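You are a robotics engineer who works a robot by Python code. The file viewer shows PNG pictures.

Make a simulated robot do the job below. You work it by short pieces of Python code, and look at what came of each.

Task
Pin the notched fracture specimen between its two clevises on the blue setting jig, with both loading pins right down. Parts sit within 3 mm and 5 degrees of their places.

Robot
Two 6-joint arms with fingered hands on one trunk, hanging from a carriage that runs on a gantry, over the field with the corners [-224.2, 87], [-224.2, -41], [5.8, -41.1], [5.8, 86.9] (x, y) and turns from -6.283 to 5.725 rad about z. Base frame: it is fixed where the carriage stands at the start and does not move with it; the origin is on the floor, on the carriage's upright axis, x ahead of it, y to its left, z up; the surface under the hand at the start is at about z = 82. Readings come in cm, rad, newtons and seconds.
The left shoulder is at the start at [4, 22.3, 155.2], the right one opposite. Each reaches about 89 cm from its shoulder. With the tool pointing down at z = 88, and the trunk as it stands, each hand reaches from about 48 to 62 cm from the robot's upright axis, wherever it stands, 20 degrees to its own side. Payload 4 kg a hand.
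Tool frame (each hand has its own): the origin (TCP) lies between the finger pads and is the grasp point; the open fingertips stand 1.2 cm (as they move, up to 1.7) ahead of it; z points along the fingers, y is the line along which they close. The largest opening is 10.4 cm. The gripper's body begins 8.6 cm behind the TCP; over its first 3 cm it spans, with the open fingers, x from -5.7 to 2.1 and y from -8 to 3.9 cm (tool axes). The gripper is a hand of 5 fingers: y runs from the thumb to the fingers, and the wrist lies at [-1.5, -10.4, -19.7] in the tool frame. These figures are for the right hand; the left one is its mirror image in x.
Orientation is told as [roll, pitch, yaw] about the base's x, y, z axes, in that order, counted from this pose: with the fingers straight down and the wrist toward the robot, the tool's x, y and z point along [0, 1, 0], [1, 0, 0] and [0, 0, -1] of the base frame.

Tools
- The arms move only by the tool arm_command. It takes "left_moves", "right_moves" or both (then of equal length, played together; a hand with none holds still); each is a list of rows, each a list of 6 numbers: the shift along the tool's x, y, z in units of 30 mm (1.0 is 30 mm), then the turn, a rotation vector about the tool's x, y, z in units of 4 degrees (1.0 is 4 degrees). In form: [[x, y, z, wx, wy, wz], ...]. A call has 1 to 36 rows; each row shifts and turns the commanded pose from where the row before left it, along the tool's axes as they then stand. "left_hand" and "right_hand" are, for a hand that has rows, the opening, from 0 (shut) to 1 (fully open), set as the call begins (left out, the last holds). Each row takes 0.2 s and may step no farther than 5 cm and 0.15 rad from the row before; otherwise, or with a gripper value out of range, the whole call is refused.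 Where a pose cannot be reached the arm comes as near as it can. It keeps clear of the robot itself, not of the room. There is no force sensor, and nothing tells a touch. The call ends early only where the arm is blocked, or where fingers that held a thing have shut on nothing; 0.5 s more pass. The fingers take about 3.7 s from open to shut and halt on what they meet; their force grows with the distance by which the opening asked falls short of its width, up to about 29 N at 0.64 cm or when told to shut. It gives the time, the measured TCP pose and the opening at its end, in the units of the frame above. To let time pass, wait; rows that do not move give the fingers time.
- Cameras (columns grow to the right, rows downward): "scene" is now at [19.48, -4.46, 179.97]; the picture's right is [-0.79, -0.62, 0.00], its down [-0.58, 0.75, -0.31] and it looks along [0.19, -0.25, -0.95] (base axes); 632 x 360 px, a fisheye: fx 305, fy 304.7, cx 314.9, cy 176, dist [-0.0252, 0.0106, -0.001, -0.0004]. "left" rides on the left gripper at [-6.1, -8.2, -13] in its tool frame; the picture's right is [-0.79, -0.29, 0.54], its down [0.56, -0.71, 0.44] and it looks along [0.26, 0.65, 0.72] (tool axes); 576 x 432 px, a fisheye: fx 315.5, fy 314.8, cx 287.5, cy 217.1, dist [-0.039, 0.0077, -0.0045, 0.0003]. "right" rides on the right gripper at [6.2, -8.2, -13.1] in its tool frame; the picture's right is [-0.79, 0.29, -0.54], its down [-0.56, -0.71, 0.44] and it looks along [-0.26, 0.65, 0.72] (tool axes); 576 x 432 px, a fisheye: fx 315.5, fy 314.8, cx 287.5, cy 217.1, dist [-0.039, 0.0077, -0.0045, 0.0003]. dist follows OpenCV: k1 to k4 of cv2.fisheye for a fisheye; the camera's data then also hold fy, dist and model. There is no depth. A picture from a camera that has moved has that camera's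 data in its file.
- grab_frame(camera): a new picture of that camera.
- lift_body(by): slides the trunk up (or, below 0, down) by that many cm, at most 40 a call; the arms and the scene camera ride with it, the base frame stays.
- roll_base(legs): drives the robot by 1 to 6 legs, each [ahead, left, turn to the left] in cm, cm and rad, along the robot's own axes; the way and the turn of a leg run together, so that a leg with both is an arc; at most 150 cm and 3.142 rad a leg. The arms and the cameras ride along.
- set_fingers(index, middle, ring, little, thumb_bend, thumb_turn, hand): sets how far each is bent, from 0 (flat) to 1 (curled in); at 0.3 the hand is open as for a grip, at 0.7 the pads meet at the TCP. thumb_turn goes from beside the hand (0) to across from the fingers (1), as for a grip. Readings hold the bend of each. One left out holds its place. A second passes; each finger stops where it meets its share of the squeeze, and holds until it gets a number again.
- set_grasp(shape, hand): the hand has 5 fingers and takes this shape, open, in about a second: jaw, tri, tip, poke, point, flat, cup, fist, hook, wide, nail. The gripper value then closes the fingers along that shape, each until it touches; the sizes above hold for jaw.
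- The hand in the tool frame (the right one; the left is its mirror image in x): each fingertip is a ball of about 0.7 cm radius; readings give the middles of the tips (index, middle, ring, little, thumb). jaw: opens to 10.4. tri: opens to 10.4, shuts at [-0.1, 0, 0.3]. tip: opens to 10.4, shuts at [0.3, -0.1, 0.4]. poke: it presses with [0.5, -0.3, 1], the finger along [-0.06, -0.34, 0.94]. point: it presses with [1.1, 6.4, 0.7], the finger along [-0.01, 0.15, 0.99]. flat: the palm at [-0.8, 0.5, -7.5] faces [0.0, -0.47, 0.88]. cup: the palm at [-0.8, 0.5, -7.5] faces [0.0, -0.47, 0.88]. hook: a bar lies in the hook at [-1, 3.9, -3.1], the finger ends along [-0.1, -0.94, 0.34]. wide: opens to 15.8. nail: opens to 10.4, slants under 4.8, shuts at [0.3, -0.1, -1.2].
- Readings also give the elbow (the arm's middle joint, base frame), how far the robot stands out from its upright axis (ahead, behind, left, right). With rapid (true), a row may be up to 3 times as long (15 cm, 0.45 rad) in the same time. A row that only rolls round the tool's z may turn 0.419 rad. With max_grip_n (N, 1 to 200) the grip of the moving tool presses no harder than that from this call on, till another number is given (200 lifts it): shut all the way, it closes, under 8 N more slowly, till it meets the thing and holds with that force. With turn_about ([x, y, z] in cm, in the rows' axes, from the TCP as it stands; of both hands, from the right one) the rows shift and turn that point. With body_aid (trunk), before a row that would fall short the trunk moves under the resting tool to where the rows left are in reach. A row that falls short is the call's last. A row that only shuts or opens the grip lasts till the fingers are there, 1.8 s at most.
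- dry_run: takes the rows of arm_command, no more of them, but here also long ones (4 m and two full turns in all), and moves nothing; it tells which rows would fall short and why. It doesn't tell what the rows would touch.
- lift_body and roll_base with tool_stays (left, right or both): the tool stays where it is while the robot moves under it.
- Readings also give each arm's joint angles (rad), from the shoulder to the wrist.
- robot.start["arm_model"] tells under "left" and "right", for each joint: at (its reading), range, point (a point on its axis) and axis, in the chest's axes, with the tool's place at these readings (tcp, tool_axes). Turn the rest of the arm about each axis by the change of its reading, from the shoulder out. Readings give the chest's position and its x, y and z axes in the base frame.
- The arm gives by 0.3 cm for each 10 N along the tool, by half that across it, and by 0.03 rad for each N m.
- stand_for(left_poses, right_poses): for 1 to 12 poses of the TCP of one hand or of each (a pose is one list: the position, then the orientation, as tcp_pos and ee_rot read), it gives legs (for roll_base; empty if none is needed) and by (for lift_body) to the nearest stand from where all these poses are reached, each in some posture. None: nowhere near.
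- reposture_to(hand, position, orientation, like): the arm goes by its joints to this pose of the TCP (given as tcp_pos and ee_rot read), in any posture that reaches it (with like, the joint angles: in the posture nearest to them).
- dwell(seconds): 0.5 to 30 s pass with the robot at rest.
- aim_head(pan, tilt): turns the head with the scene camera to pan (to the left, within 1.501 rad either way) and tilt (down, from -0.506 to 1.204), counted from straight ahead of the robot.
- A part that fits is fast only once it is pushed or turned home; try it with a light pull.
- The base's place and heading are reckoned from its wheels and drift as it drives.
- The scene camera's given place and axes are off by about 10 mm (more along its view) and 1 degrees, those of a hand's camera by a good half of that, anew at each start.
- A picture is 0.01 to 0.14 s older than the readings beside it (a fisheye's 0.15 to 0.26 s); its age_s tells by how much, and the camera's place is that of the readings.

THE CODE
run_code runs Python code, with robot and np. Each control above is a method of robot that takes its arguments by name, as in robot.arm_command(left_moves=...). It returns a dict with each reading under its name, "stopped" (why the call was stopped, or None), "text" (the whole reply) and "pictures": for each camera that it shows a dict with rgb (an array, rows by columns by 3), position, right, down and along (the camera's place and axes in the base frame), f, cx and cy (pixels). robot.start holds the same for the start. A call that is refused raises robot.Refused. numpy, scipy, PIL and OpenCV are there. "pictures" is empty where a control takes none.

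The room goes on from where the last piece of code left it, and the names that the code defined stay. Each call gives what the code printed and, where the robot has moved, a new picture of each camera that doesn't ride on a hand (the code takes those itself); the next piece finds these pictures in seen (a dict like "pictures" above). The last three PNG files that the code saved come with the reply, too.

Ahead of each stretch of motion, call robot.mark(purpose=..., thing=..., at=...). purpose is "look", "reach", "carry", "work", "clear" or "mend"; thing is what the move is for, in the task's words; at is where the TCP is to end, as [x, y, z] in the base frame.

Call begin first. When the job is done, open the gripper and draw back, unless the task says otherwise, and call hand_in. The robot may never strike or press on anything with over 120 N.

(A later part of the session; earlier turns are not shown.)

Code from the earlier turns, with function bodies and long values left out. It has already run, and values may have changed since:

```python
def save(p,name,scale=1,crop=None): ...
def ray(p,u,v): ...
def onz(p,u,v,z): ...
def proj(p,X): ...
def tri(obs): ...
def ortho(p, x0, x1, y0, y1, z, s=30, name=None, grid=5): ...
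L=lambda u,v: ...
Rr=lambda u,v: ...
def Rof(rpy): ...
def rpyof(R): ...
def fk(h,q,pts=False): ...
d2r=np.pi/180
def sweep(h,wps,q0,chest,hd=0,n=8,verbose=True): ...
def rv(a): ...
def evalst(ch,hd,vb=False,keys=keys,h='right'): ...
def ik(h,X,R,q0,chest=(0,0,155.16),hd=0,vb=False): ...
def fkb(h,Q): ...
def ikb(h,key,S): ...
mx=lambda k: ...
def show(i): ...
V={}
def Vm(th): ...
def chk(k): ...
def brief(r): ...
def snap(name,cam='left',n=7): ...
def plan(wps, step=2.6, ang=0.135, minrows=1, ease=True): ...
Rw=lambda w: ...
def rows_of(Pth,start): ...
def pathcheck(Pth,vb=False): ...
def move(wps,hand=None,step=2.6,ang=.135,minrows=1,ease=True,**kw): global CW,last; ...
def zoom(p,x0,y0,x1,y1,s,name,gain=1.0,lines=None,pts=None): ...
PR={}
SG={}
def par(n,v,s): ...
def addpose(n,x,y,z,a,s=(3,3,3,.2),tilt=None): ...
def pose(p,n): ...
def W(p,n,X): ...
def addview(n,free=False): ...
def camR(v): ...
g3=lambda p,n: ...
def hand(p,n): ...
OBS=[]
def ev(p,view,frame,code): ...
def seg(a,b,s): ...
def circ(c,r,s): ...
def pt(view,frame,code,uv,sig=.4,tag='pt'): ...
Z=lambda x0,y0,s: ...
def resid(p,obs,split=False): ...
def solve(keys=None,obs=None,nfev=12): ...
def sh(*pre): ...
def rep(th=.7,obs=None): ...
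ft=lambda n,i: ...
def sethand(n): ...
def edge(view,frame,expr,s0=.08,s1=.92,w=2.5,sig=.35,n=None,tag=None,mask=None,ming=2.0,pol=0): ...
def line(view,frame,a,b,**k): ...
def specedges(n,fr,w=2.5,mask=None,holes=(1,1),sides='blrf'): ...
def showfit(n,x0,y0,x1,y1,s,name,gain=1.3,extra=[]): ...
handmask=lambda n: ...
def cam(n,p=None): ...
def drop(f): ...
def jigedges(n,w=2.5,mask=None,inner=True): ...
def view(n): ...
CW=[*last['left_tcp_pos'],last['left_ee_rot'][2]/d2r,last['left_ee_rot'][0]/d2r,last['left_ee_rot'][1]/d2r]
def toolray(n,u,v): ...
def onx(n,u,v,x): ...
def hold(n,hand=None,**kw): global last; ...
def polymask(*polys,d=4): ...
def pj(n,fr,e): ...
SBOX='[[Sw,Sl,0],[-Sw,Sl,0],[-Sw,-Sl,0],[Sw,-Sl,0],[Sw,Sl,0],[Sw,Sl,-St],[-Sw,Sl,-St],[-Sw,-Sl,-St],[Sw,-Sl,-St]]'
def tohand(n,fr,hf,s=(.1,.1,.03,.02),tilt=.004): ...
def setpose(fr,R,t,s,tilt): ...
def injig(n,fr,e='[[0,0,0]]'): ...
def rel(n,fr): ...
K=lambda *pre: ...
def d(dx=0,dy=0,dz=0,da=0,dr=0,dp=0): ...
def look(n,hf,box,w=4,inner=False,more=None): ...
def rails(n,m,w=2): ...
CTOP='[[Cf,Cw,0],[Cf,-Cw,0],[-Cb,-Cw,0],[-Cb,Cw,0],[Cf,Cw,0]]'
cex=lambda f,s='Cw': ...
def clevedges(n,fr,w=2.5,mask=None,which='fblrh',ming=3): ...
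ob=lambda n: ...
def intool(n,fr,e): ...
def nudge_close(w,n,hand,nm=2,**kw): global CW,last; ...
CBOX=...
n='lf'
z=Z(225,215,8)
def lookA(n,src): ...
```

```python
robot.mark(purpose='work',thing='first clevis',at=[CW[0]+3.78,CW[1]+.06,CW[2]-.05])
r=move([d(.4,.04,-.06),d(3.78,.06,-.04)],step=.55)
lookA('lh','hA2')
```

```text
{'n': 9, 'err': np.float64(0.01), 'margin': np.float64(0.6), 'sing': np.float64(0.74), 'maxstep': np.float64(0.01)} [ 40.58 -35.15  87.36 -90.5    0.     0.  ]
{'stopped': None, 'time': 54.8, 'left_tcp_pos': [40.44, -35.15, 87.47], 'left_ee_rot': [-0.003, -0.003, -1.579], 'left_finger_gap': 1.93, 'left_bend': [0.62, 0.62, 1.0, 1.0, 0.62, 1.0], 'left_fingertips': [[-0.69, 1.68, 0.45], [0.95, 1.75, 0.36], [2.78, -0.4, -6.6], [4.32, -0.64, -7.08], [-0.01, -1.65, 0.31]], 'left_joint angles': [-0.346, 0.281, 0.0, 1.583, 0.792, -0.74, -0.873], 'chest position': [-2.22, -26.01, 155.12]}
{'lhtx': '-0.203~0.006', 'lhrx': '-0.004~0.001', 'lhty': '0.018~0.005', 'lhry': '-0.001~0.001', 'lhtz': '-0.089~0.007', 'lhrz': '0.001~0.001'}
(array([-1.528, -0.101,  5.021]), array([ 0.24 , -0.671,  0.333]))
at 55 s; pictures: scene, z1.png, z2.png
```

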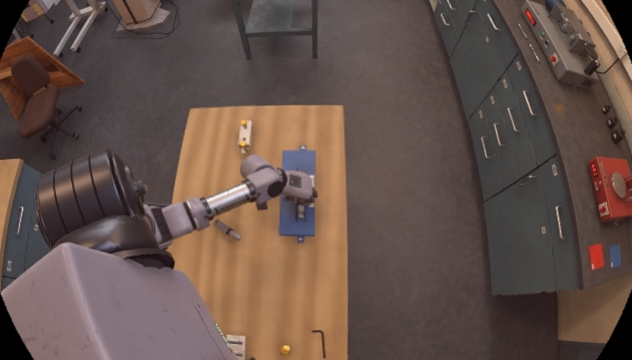

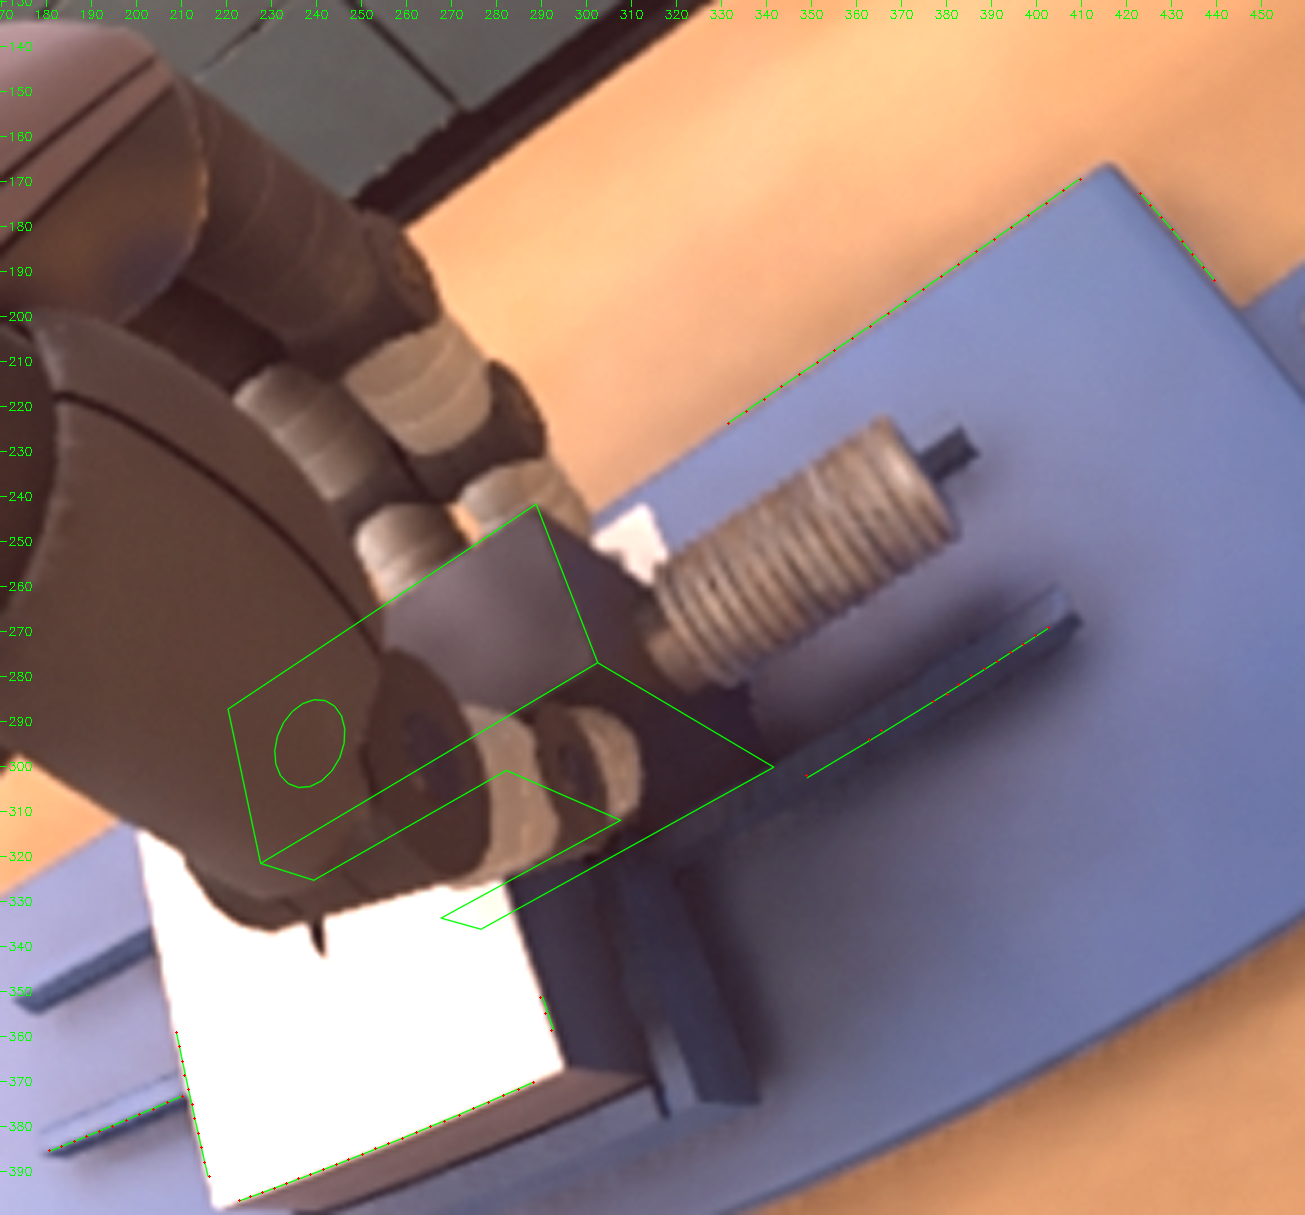

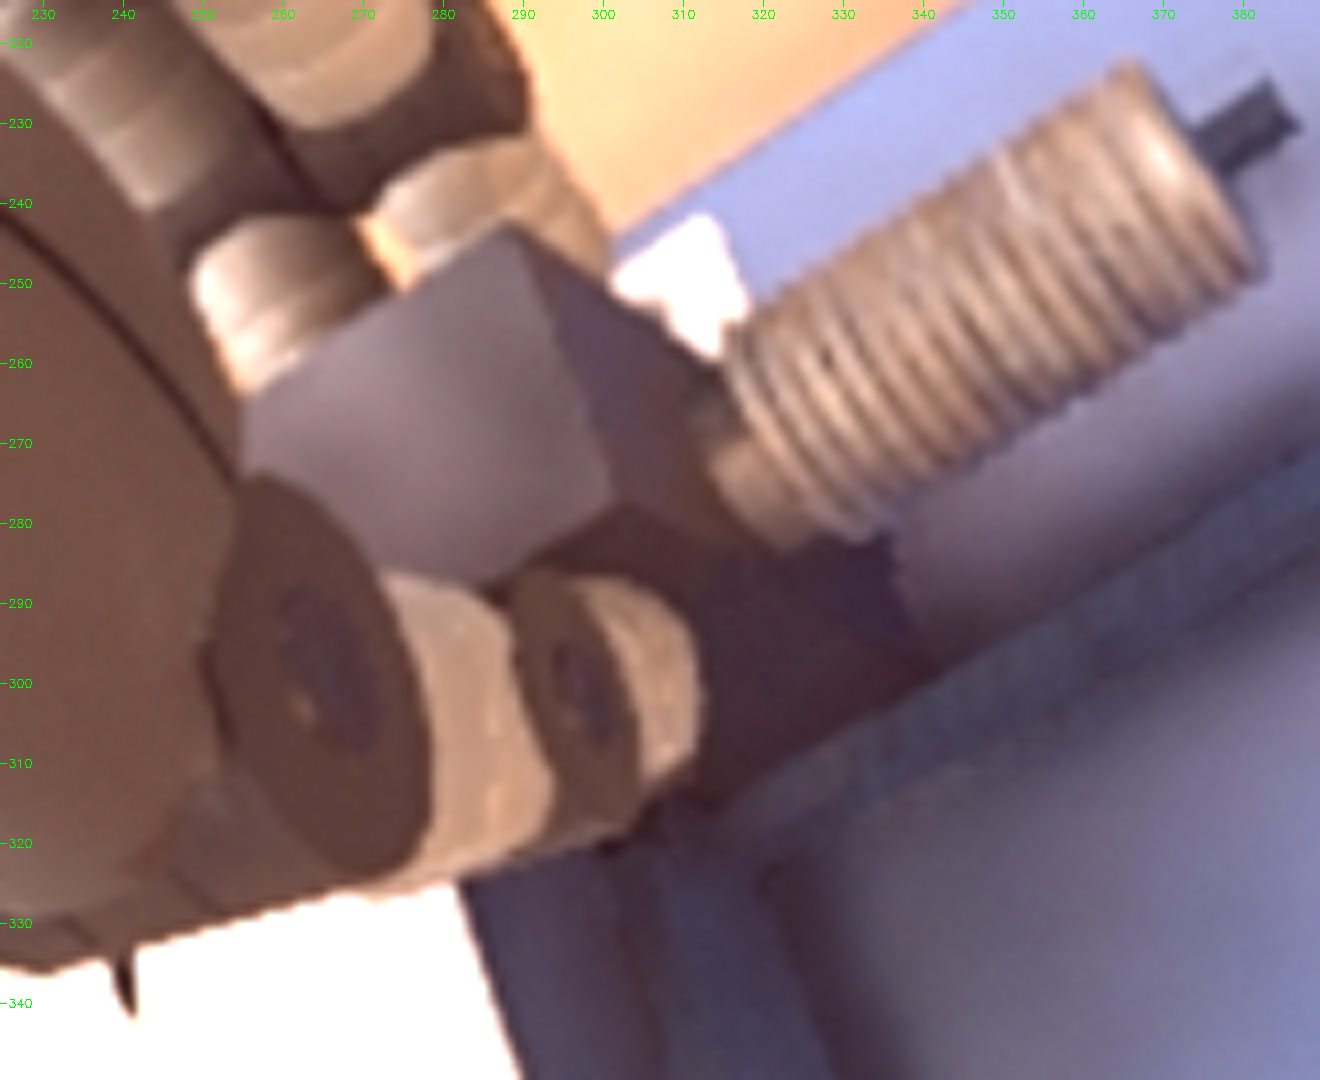

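```python
r=move([d(.28,.08,0)],step=.2)
lookA('li','hA2');print(injig('li','SF','[[-Shx,-Shy,0],[Shx,-Shy,0]]'))
```

```text
{'n': 4, 'err': np.float64(0.0), 'margin': np.float64(0.68), 'sing': np.float64(0.74), 'maxstep': np.float64(0.01)} [ 40.86 -35.07  87.36 -90.5    0.     0.  ]
{'stopped': None, 'time': 55.7, 'left_tcp_pos': [40.48, -35.13, 87.46], 'left_ee_rot': [-0.005, -0.002, -1.579], 'left_finger_gap': 1.93, 'left_bend': [0.62, 0.62, 1.0, 1.0, 0.62, 1.0], 'left_fingertips': [[-0.69, 1.68, 0.45], [0.95, 1.75, 0.36], [2.78, -0.4, -6.6], [4.32, -0.64, -7.08], [-0.09, -1.73, 0.3]], 'left_joint angles': [-0.344, 0.286, 0.0, 1.58, 0.803, -0.742, -0.874], 'chest position': [-2.35, -26.2, 155.02]}
{'litx': '-0.025~0.006', 'lirx': '-0.005~0.001', 'lity': '-0.020~0.005', 'liry': '-0.001~0.001', 'litz': '-0.083~0.007', 'lirz': '0.002~0.001'}
(array([-1.329, -0.077,  5.009]), array([ 0.174, -0.517,  0.371]))
[[-1.425  0.007  3.846]
 [ 1.327  0.012  3.846]]
at 56 s; pictures: scene, z1.png, z2.png
```

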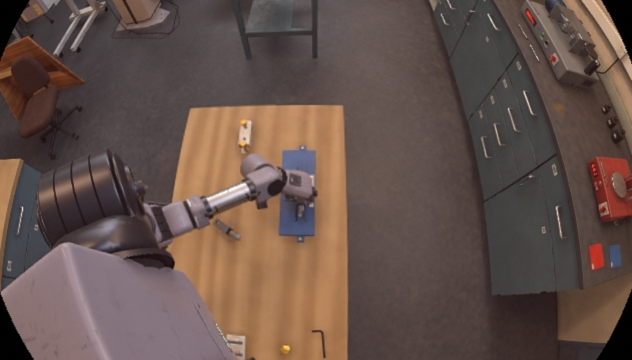

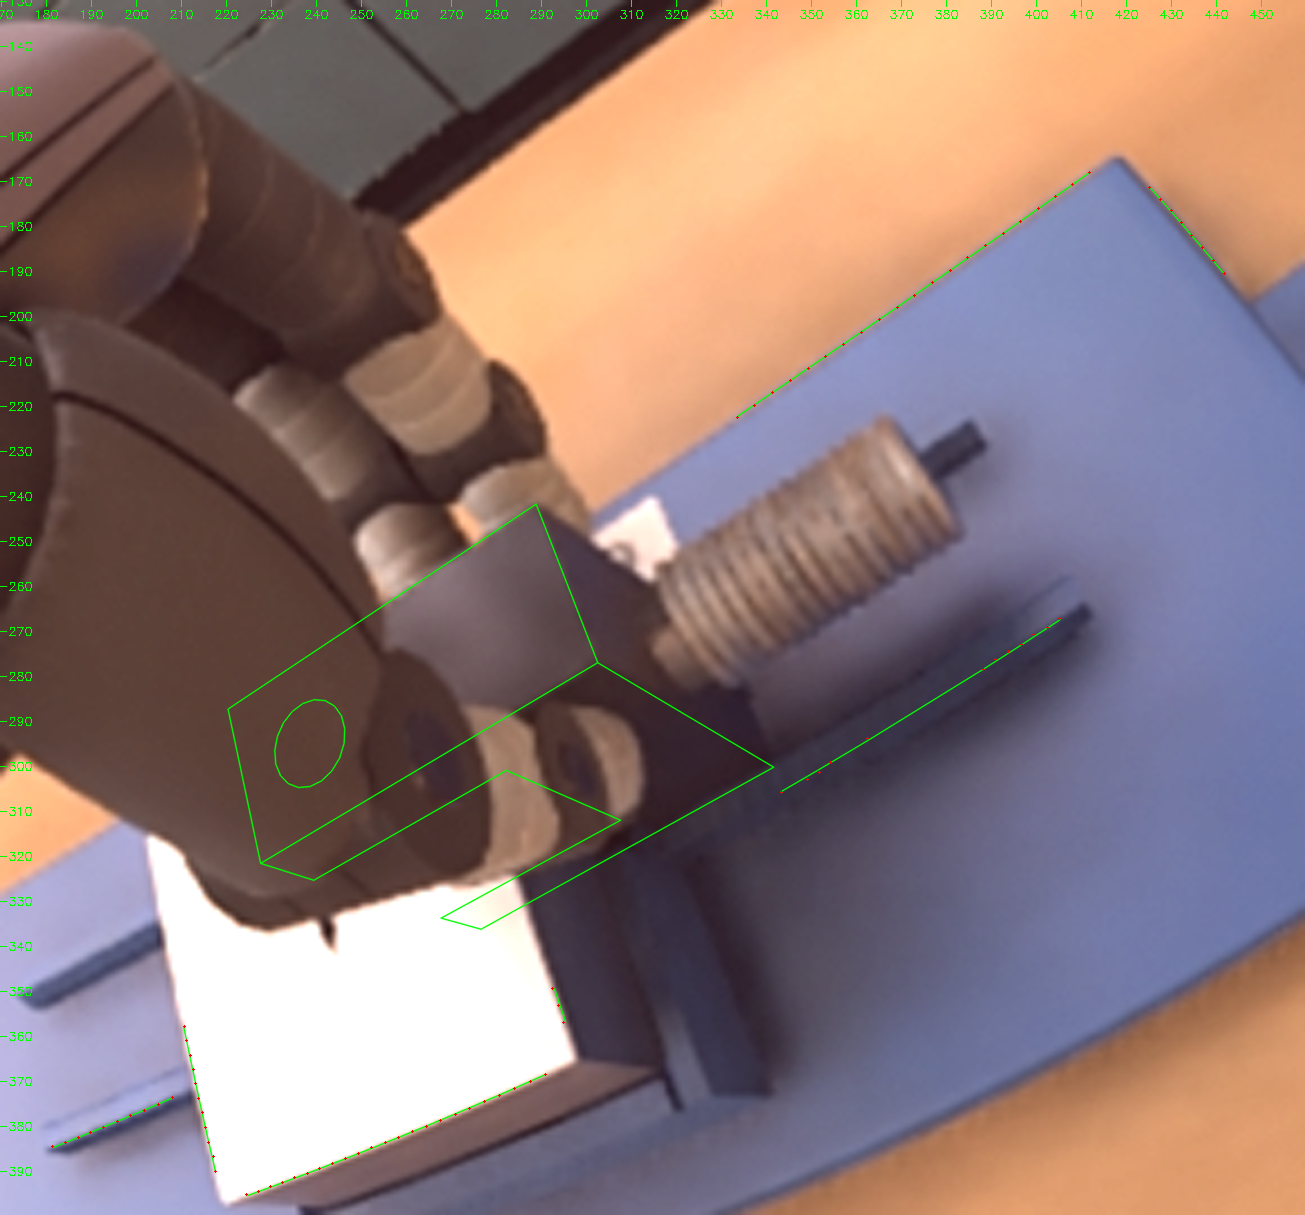

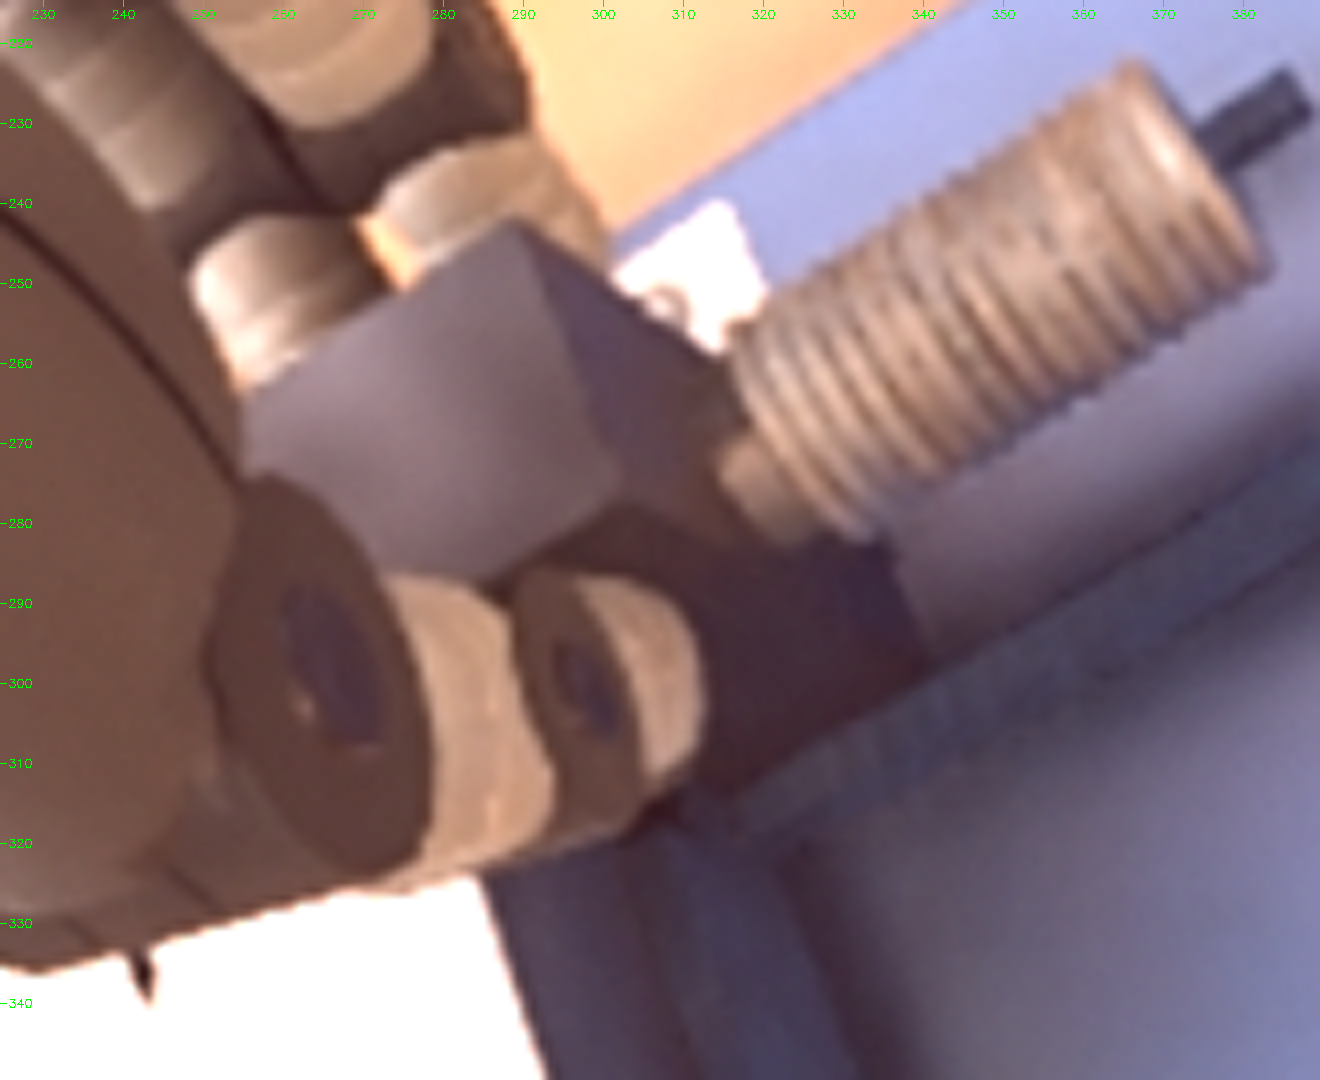

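```python
robot.mark(purpose='clear',thing='first clevis',at=[40.5,-35.1,91])
nudge_close(d(-.15,0,0),2,.42)
robot.mark(purpose='reach',thing='second clevis',at=[30.7,-11,86.3])
wp=[[40.6,-35,90.5,-91,0,0],[39,-29,93.5,-125,0,0],[35.5,-19,94,-175,0,0]]
print(pathcheck(plan(wp+[[30.7,-11,90,-212],[30.7,-11,86.3,-212]])))
r=move(wp,step=2)
view('lj');save(V['lj'],'l.png',2.5);print(pj('lj','B0',CTOP))
```

```text
{'stopped': None, 'time': 57.9, 'left_tcp_pos': [40.61, -35.03, 87.31], 'left_ee_rot': [-0.002, 0.0, -1.58], 'left_finger_gap': 4.19, 'left_bend': [0.53, 0.53, 0.95, 0.96, 0.53, 1.0], 'left_fingertips': [[-0.78, 2.85, 0.33], [1.04, 2.89, 0.44], [2.59, -0.69, -5.65], [4.21, -0.94, -6.24], [-0.01, -2.95, 0.3]], 'left_joint angles': [-0.342, 0.284, 0.0, 1.571, 0.801, -0.737, -0.881], 'chest position': [-2.23, -25.97, 155.1]}
{'n': 21, 'err': np.float64(0.0), 'margin': np.float64(0.25), 'sing': np.float64(0.75), 'maxstep': np.float64(0.16)}
{'n': 15, 'err': np.float64(0.01), 'margin': np.float64(0.48), 'sing': np.float64(0.75), 'maxstep': np.float64(0.12)} [  35.5  -19.    94.  -175.     0.     0. ]
{'stopped': None, 'time': 61.4, 'left_tcp_pos': [35.6, -18.82, 94.09], 'left_ee_rot': [0.004, -0.003, -3.058], 'left_finger_gap': 4.19, 'left_bend': [0.53, 0.53, 0.95, 0.96, 0.53, 1.0], 'left_fingertips': [[-0.78, 2.85, 0.33], [1.04, 2.89, 0.44], [2.59, -0.69, -5.65], [4.21, -0.94, -6.24], [-0.01, -2.95, 0.3]], 'left_joint angles': [-0.524, 0.6, 0.0, 1.824, 1.145, -1.517, -2.026], 'chest position': [-2.23, -25.97, 155.1]}
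[[457.588 182.785]
 [457.563 211.657]
 [390.144 213.618]
 [393.295 186.515]
 [457.588 182.785]]
at 61 s; pictures: scene, l.png
```

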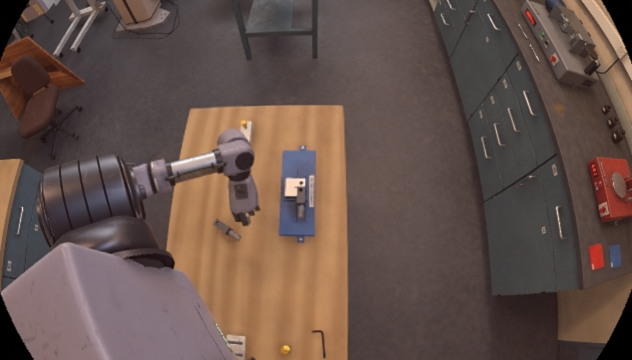

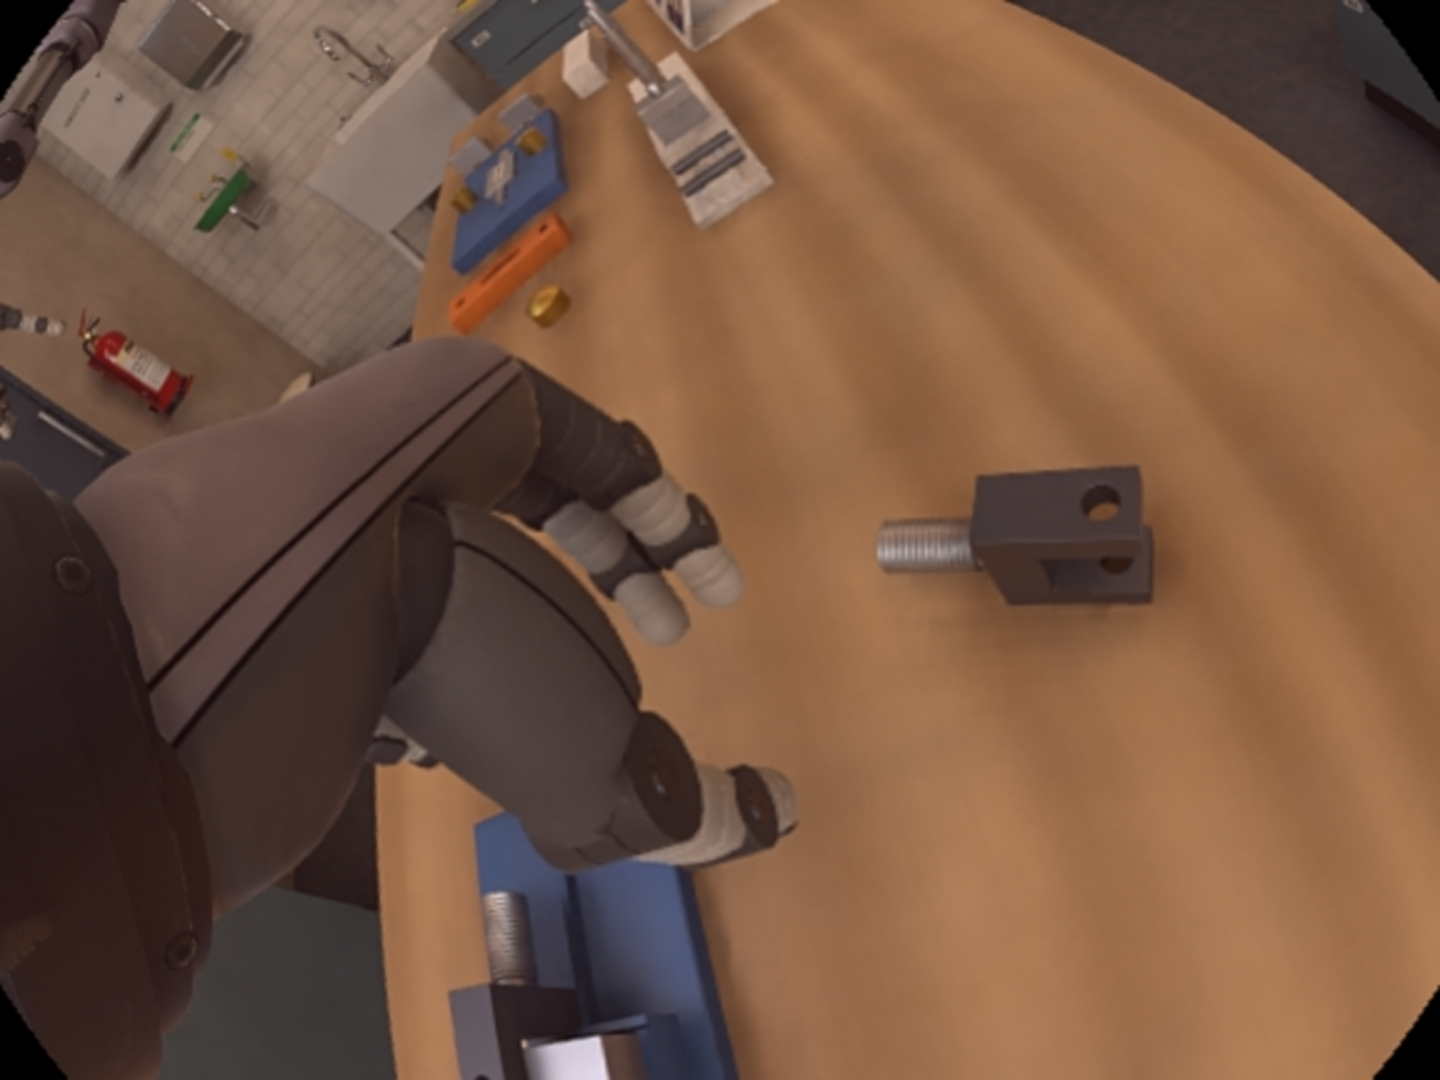

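```python
n='lj';SG['B0z']=(PR['A0z'],.05);z=Z(0,0,2.5)
for c_,a in[('Cf,Cw,0',(1139,465)),('-Cb,Cw,0',(976,476)),('-Cb,-Cw,0',(970,544)),('Cf,-Cw,0',(1141,538)),('0,0,0',(1101,503)),('Cf,-Cw,-Ch',(1153,603)),('-Cb,-Cw,-Ch',(1007,604))]: pt(n,'B0',c_,z(*a),.7)
solve(K('B0'),ob(n));clevedges(n,'B0',which='blrh');line(n,'B0','-Cb,-Cw,-Ch','Cf,-Cw,-Ch');solve(K('B0'),ob(n));sh('B0');rep(.4,ob(n))
g=W(PR,'B0',[-2.85,0,-.85]);ya=PR['B0a']/d2r-270;print(g,ya)
r=move([[g[0]+.3,g[1]-.6,90.3,ya+4,0,0],[g[0],g[1],88.3,ya,0,0],[g[0],g[1],g[2],ya,0,0]],step=1.8)
view('lk');showfit('lk',220,170,420,380,5,'z1.png',1.8,extra=cex('B0','-Cw'))
```

```text
{'B0x': '32.460~0.020', 'B0y': '-8.629~0.008', 'B0z': '87.182~0.033', 'B0a': '1.021~0.003'}
lj pt:-Cb,-Cw,0 [-0.6 -0.1]
lj pt:Cf,-Cw,0 [-1.1  0. ]
lj pt:-Cb,-Cw,-Ch [0.7 0.3]
lj B0:seg([-Cb,-Cw,0],[Cf,-Cw,0],@)0.08 (18, np.float64(-0.42), np.float64(0.28))
[ 30.97  -11.058  86.332] -211.52600756648917
{'n': 10, 'err': np.float64(0.01), 'margin': np.float64(0.25), 'sing': np.float64(1.54), 'maxstep': np.float64(0.12)} [  30.97  -11.06   86.33 -211.53    0.      0.  ]
{'stopped': None, 'time': 63.8, 'left_tcp_pos': [31.1, -10.91, 86.25], 'left_ee_rot': [0.002, 0.003, 2.591], 'left_finger_gap': 4.19, 'left_bend': [0.53, 0.53, 0.95, 0.96, 0.53, 1.0], 'left_fingertips': [[-0.78, 2.85, 0.33], [1.04, 2.89, 0.44], [2.59, -0.69, -5.65], [4.21, -0.94, -6.24], [-0.01, -2.95, 0.3]], 'left_joint angles': [-0.51, 0.298, 0.0, 1.573, 0.564, -1.655, -2.754], 'chest position': [-2.23, -25.97, 155.1]}
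at 64 s; pictures: scene, z1.png
```

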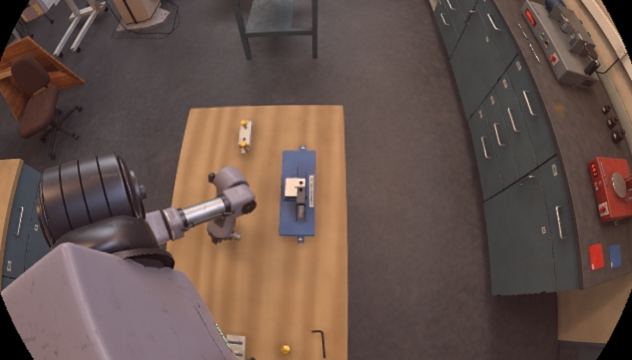

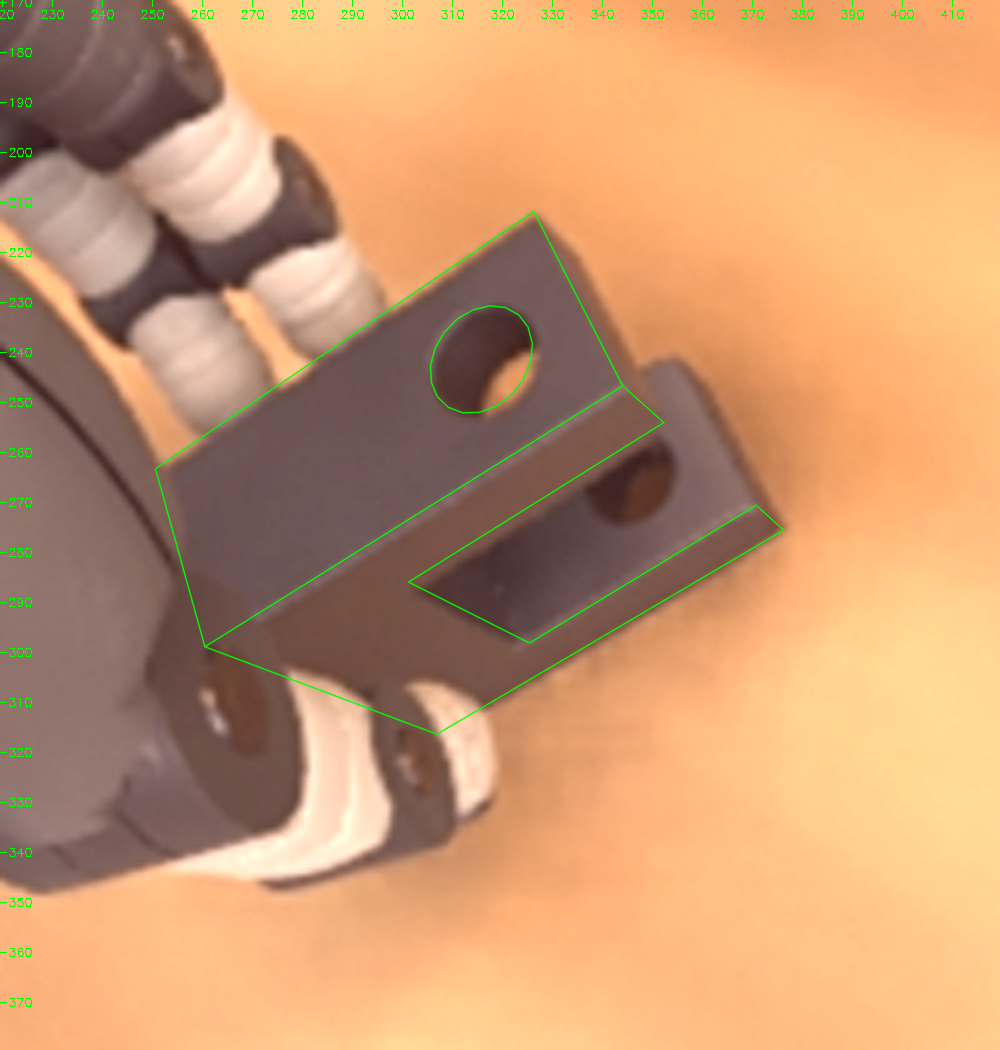

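```python
def clevB(n,fr,w=2.5,low=True):
    m=np.zeros((432,576),np.uint8);m[280:,:315]=1;m[:,:268]=1;k=dict(w=w,mask=m,ming=2.5)
    line(n,fr,'-1.5,Cw,0','Cf,Cw,0',**k);edge(n,fr,'circ([0,0,0],Cr,@)',0,.94,n=16,**k)
    line(n,fr,'-Cs,-Cw,-Ce','Cf,-Cw,-Ce',**k);line(n,fr,'Cf,Cw,-Ce','Cf,-.3,-Ce',**k);line(n,fr,'-Cs,-Cw,-Ce','-Cs,-Cw,Ce-Ch',**k)
    if low: line(n,fr,'-Cs,-Cw,Ce-Ch','Cf,-Cw,Ce-Ch',**k);line(n,fr,'-3,-Cw,-Ch','Cf,-Cw,-Ch',**k);line(n,fr,'Cf,Cw,-Ch','Cf,-Cw,-Ch',**k)
n='lk';clevB(n,'B0');solve(K(n),ob(n));sh(n);rep(.4,ob(n));print(intool(n,'B0',CTOP))
hold(6,0,max_grip_n=17)
robot.mark(purpose='carry',thing='second clevis',at=[49,-35,87.4])
wp=[[g[0]+.3,g[1]-.3,88.3,ya+2,0,0],[41,-19,91.5,-160,0,0],[51,-29.5,91,-105,0,0],[53.1,-35.05,88.5,-90,0,0]]
print(pathcheck(plan(wp,1.8)))
r=move(wp,step=1.8)
tohand('lk','B0','hB',(.2,.2,.1,.04),.03)
m=look('ll','hB',CBOX,more=[('SF',SBOX)]);sh('ll');save(V['ll'],'l.png',2.5)
showfit('ll',220,150,460,380,5,'z1.png',1.8,extra=cex('hB','-Cw'))
```

```text
{'lktx': '-0.059~0.020', 'lkrx': '-0.003~0.002', 'lkty': '0.015~0.007', 'lkry': '-0.007~0.002', 'lktz': '-0.001~0.029', 'lkrz': '-0.001~0.002'}
lk B0:seg([-Cs,-Cw,-Ce],[Cf,-Cw,-Ce],@)0.08 (13, np.float64(-1.13), np.float64(0.13))
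lk B0:seg([-Cs,-Cw,-Ce],[-Cs,-Cw,Ce-Ch],@)0.08 (3, np.float64(-0.47), np.float64(1.22))
lk B0:seg([-Cs,-Cw,Ce-Ch],[Cf,-Cw,Ce-Ch],@)0.08 (14, np.float64(1.32), np.float64(0.84))
[[-3.928  1.23  -0.976]
 [-3.93  -1.23  -0.952]
 [ 1.461 -1.234 -0.942]
 [ 1.463  1.226 -0.966]
 [-3.928  1.23  -0.976]]
{'stopped': None, 'time': 66.1, 'left_tcp_pos': [31.07, -10.86, 86.26], 'left_ee_rot': [0.002, 0.002, 2.591], 'left_finger_gap': 1.69, 'left_bend': [0.64, 0.63, 1.0, 1.0, 0.62, 1.0], 'left_fingertips': [[-0.66, 1.59, 0.45], [1.06, 1.63, 0.43], [2.69, -0.49, -6.49], [4.36, -0.87, -6.96], [-0.05, -1.92, 0.3]], 'left_joint angles': [-0.51, 0.298, 0.0, 1.573, 0.564, -1.655, -2.754], 'chest position': [-2.24, -25.96, 155.1]}
{'n': 23, 'err': np.float64(0.0), 'margin': np.float64(0.27), 'sing': np.float64(0.79), 'maxstep': np.float64(0.12)}
{'n': 23, 'err': np.float64(0.0), 'margin': np.float64(0.27), 'sing': np.float64(0.79), 'maxstep': np.float64(0.12)} [ 53.1  -35.05  88.5  -90.     0.     0.  ]
{'stopped': None, 'time': 71.2, 'left_tcp_pos': [52.97, -34.96, 88.46], 'left_ee_rot': [-0.005, -0.003, -1.578], 'left_finger_gap': 1.65, 'left_bend': [0.64, 0.64, 1.0, 1.0, 0.6, 1.0], 'left_fingertips': [[-0.66, 1.59, 0.45], [1.01, 1.53, 0.37], [2.69, -0.37, -6.62], [4.3, -0.74, -7.09], [-0.11, -1.99, 0.29]], 'left_joint angles': [-0.099, 0.483, 0.0, 1.281, 1.11, -0.798, -1.052], 'chest position': [-2.24, -25.97, 155.1]}
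{'lltx': '-0.095~0.035', 'llrx': '0.001~0.003', 'llty': '0.061~0.035', 'llry': '0.003~0.002', 'lltz': '-0.040~0.027', 'llrz': '0.000~0.002'}
at 71 s; pictures: scene, l.png, z1.png
```

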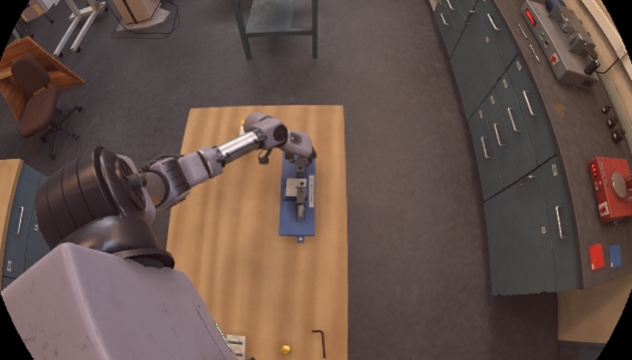

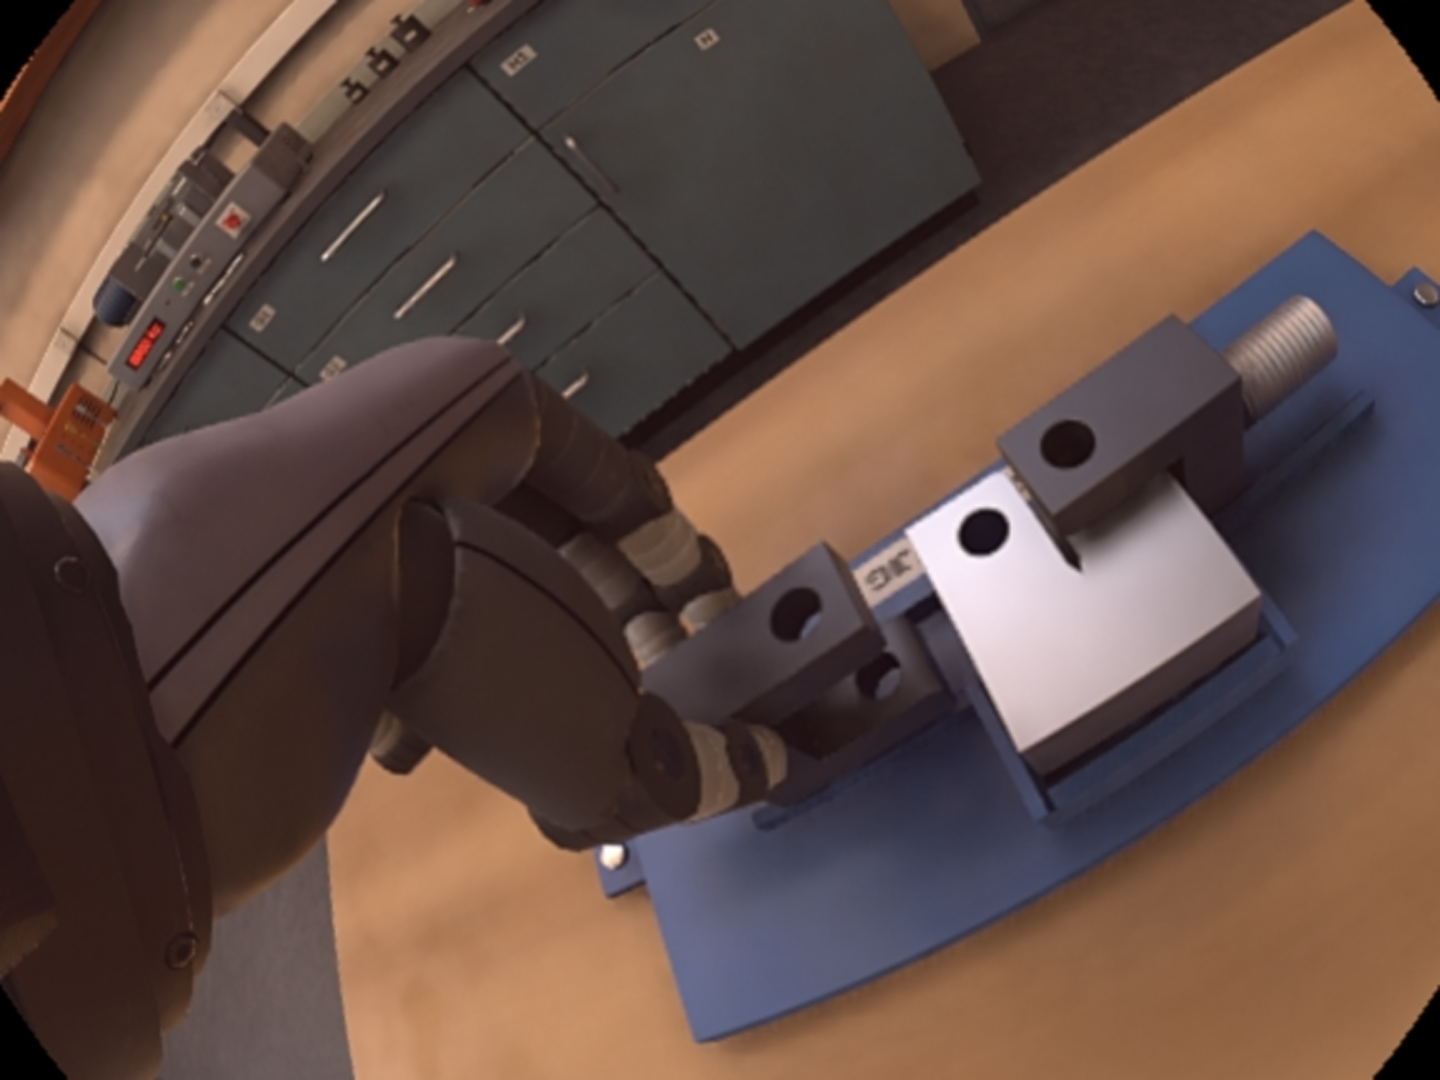

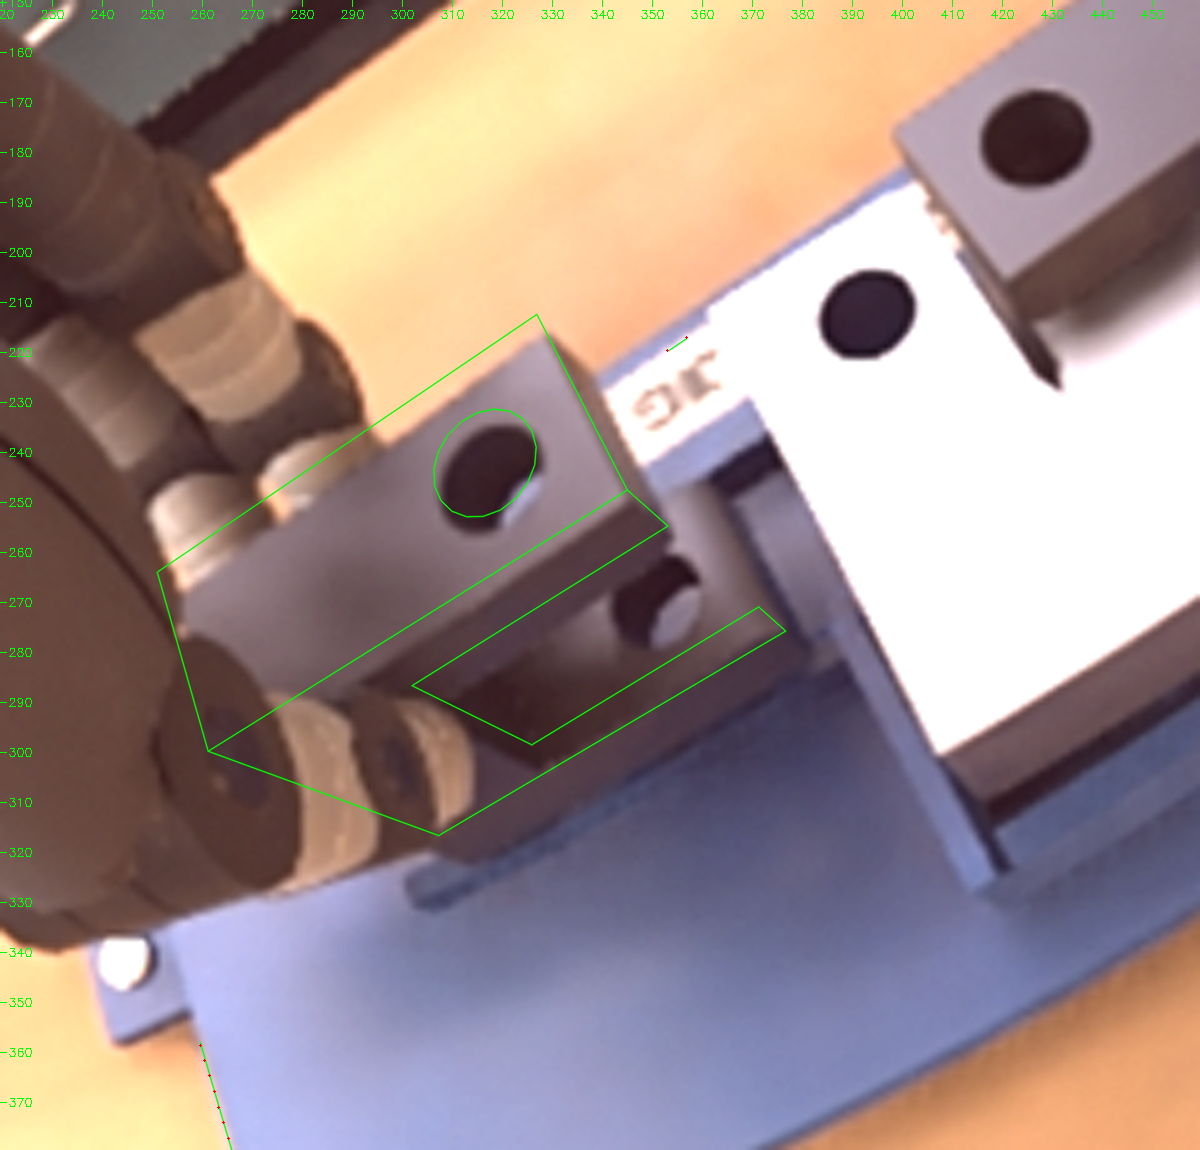

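```python
o_=[o for o in OBS if o[1] in('A0','B0')];solve(K('C','A0','B0','lk','lc'),o_+[o for o in ob('lc') if o[1]!='A0']);clevB('lk','B0',1.5);o_=[o for o in OBS if o[1] in('A0','B0')];solve(K('C','A0','B0','lk','lc'),o_+[o for o in ob('lc') if o[1]!='A0']);sh('C');rep(.4,ob('lk'))
n='ll';drop(lambda o:o[0]==n and 'lx' in o[6])
q=W(PR,'j',[-1.36,-.05,PR['Ch']]);addpose('AF',*q,0,(.2,.2,.03,.03))
def scene_edges(n,w,held=None,A=True,B=False,hole=(0,1)):
    pm=[pj(n,f,CBOX) for f in ['AF']+(['BF'] if B else [])];ph=[held] if held is not None else []
    mh=polymask(*ph,d=4);mc=polymask(*pm,*ph,d=4);m=polymask(*pm,*ph,pj(n,'SF',SBOX),d=4)
    jigedges(n,w=w,mask=m,inner=False);drop(lambda o:o[0]==n and 'lx' in o[6])
    specedges(n,'SF',w=w,holes=hole,sides='blr',mask=mc)
    if A: clevedges(n,'AF',w=w,mask=mh,which='rh')
    if B: clevedges(n,'BF',w=w,mask=mh,which='lh')
for w in(4,1.5): scene_edges(n,w,pj(n,'hB',CBOX));solve(K(n,'AF'),ob(n))
sh(n);rep(.4,ob(n));print('A',rel(n,'AF'))
tohand('lk','B0','hB',(.4,.3,.1,.04),.04);z=Z(220,150,5)
for c_,a in[('Cf,Cw,0',(546,330)),('0,0,0',(492,480)),('Cf,-Cw,-Ce',(674,540)),('-Cs,-Cw,Ce-Ch',(541,770)),('Cf,-Cw,-Ch',(810,660)),('0,0,Ce-Ch',(657,602))]: pt(n,'hB',c_,z(*a),.7)
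solve(K('hB'),ob(n));clevB(n,'hB',1.5,low=False);solve(K('hB'),ob(n));sh('hB');rep(.4,ob(n));print(rel(n,'hB'),injig(n,'hB','[[Cf,0,-Ch],[-Cb,0,-Ch]]'))
showfit('ll',240,110,540,340,4.5,'z1.png',1.6,extra=cex('hB','-Cw')+cex('AF'))
```

```text
{'Cf': '1.210~0.010', 'Cb': '4.193~0.012', 'Cw': '1.238~0.004', 'Ch': '5.028~0.019', 'Ce': '1.153~0.012', 'Cr': '0.610~0.004', 'Cs': '2.180~0.018'}
lk B0:seg([-Cs,-Cw,Ce-Ch],[Cf,-Cw,Ce-Ch],@)0.08 (15, np.float64(0.42), np.float64(0.8))
{'lltx': '-0.069~0.005', 'llrx': '0.003~0.002', 'llty': '0.440~0.012', 'llry': '0.004~0.001', 'lltz': '0.015~0.010', 'llrz': '0.017~0.001'}
ll SF:seg([-Sw,Sl,0],[Sw,Sl,0],@)0.08 (23, np.float64(0.25), np.float64(0.74))
ll SF:seg([-Sw,Sl,0],[-Sw,-Sl,0],@)0.08 (6, np.float64(0.38), np.float64(0.15))
ll SF:seg([Sw,Sl,0],[Sw,-Sl,0],@)0.08 (24, np.float64(0.14), np.float64(0.68))
ll SF:circ([Shx,-Shy,0],Sr,@)0.00 (16, np.float64(-0.23), np.float64(0.59))
A (array([-1.33 ,  0.087,  5.048]), array([0.   , 0.   , 1.104]))
{'hBx': '-0.253~0.020', 'hBy': '-2.712~0.010', 'hBz': '0.991~0.030', 'hBa': '-1.563~0.006', 'hBu': '-0.036~0.005', 'hBv': '0.051~0.006'}
ll SF:seg([-Sw,Sl,0],[Sw,Sl,0],@)0.08 (23, np.float64(0.25), np.float64(0.74))
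ll SF:seg([-Sw,Sl,0],[-Sw,-Sl,0],@)0.08 (6, np.float64(0.38), np.float64(0.15))
ll SF:seg([Sw,Sl,0],[Sw,-Sl,0],@)0.08 (24, np.float64(0.14), np.float64(0.68))
ll SF:circ([Shx,-Shy,0],Sr,@)0.00 (16, np.float64(-0.23), np.float64(0.59))
ll pt:Cf,-Cw,-Ce [1.3 1.1]
ll pt:-Cs,-Cw,Ce-Ch [0.6 0.8]
ll pt:Cf,-Cw,-Ch [ 0.3 -1. ]
ll pt:0,0,Ce-Ch [-0.6 -0.2]
(array([5.486, 0.711, 6.237]), array([  -3.063,   -2.511, -178.736])) [[4.051 0.948 1.274]
 [9.447 1.067 1.038]]
at 71 s; pictures: z1.png
```

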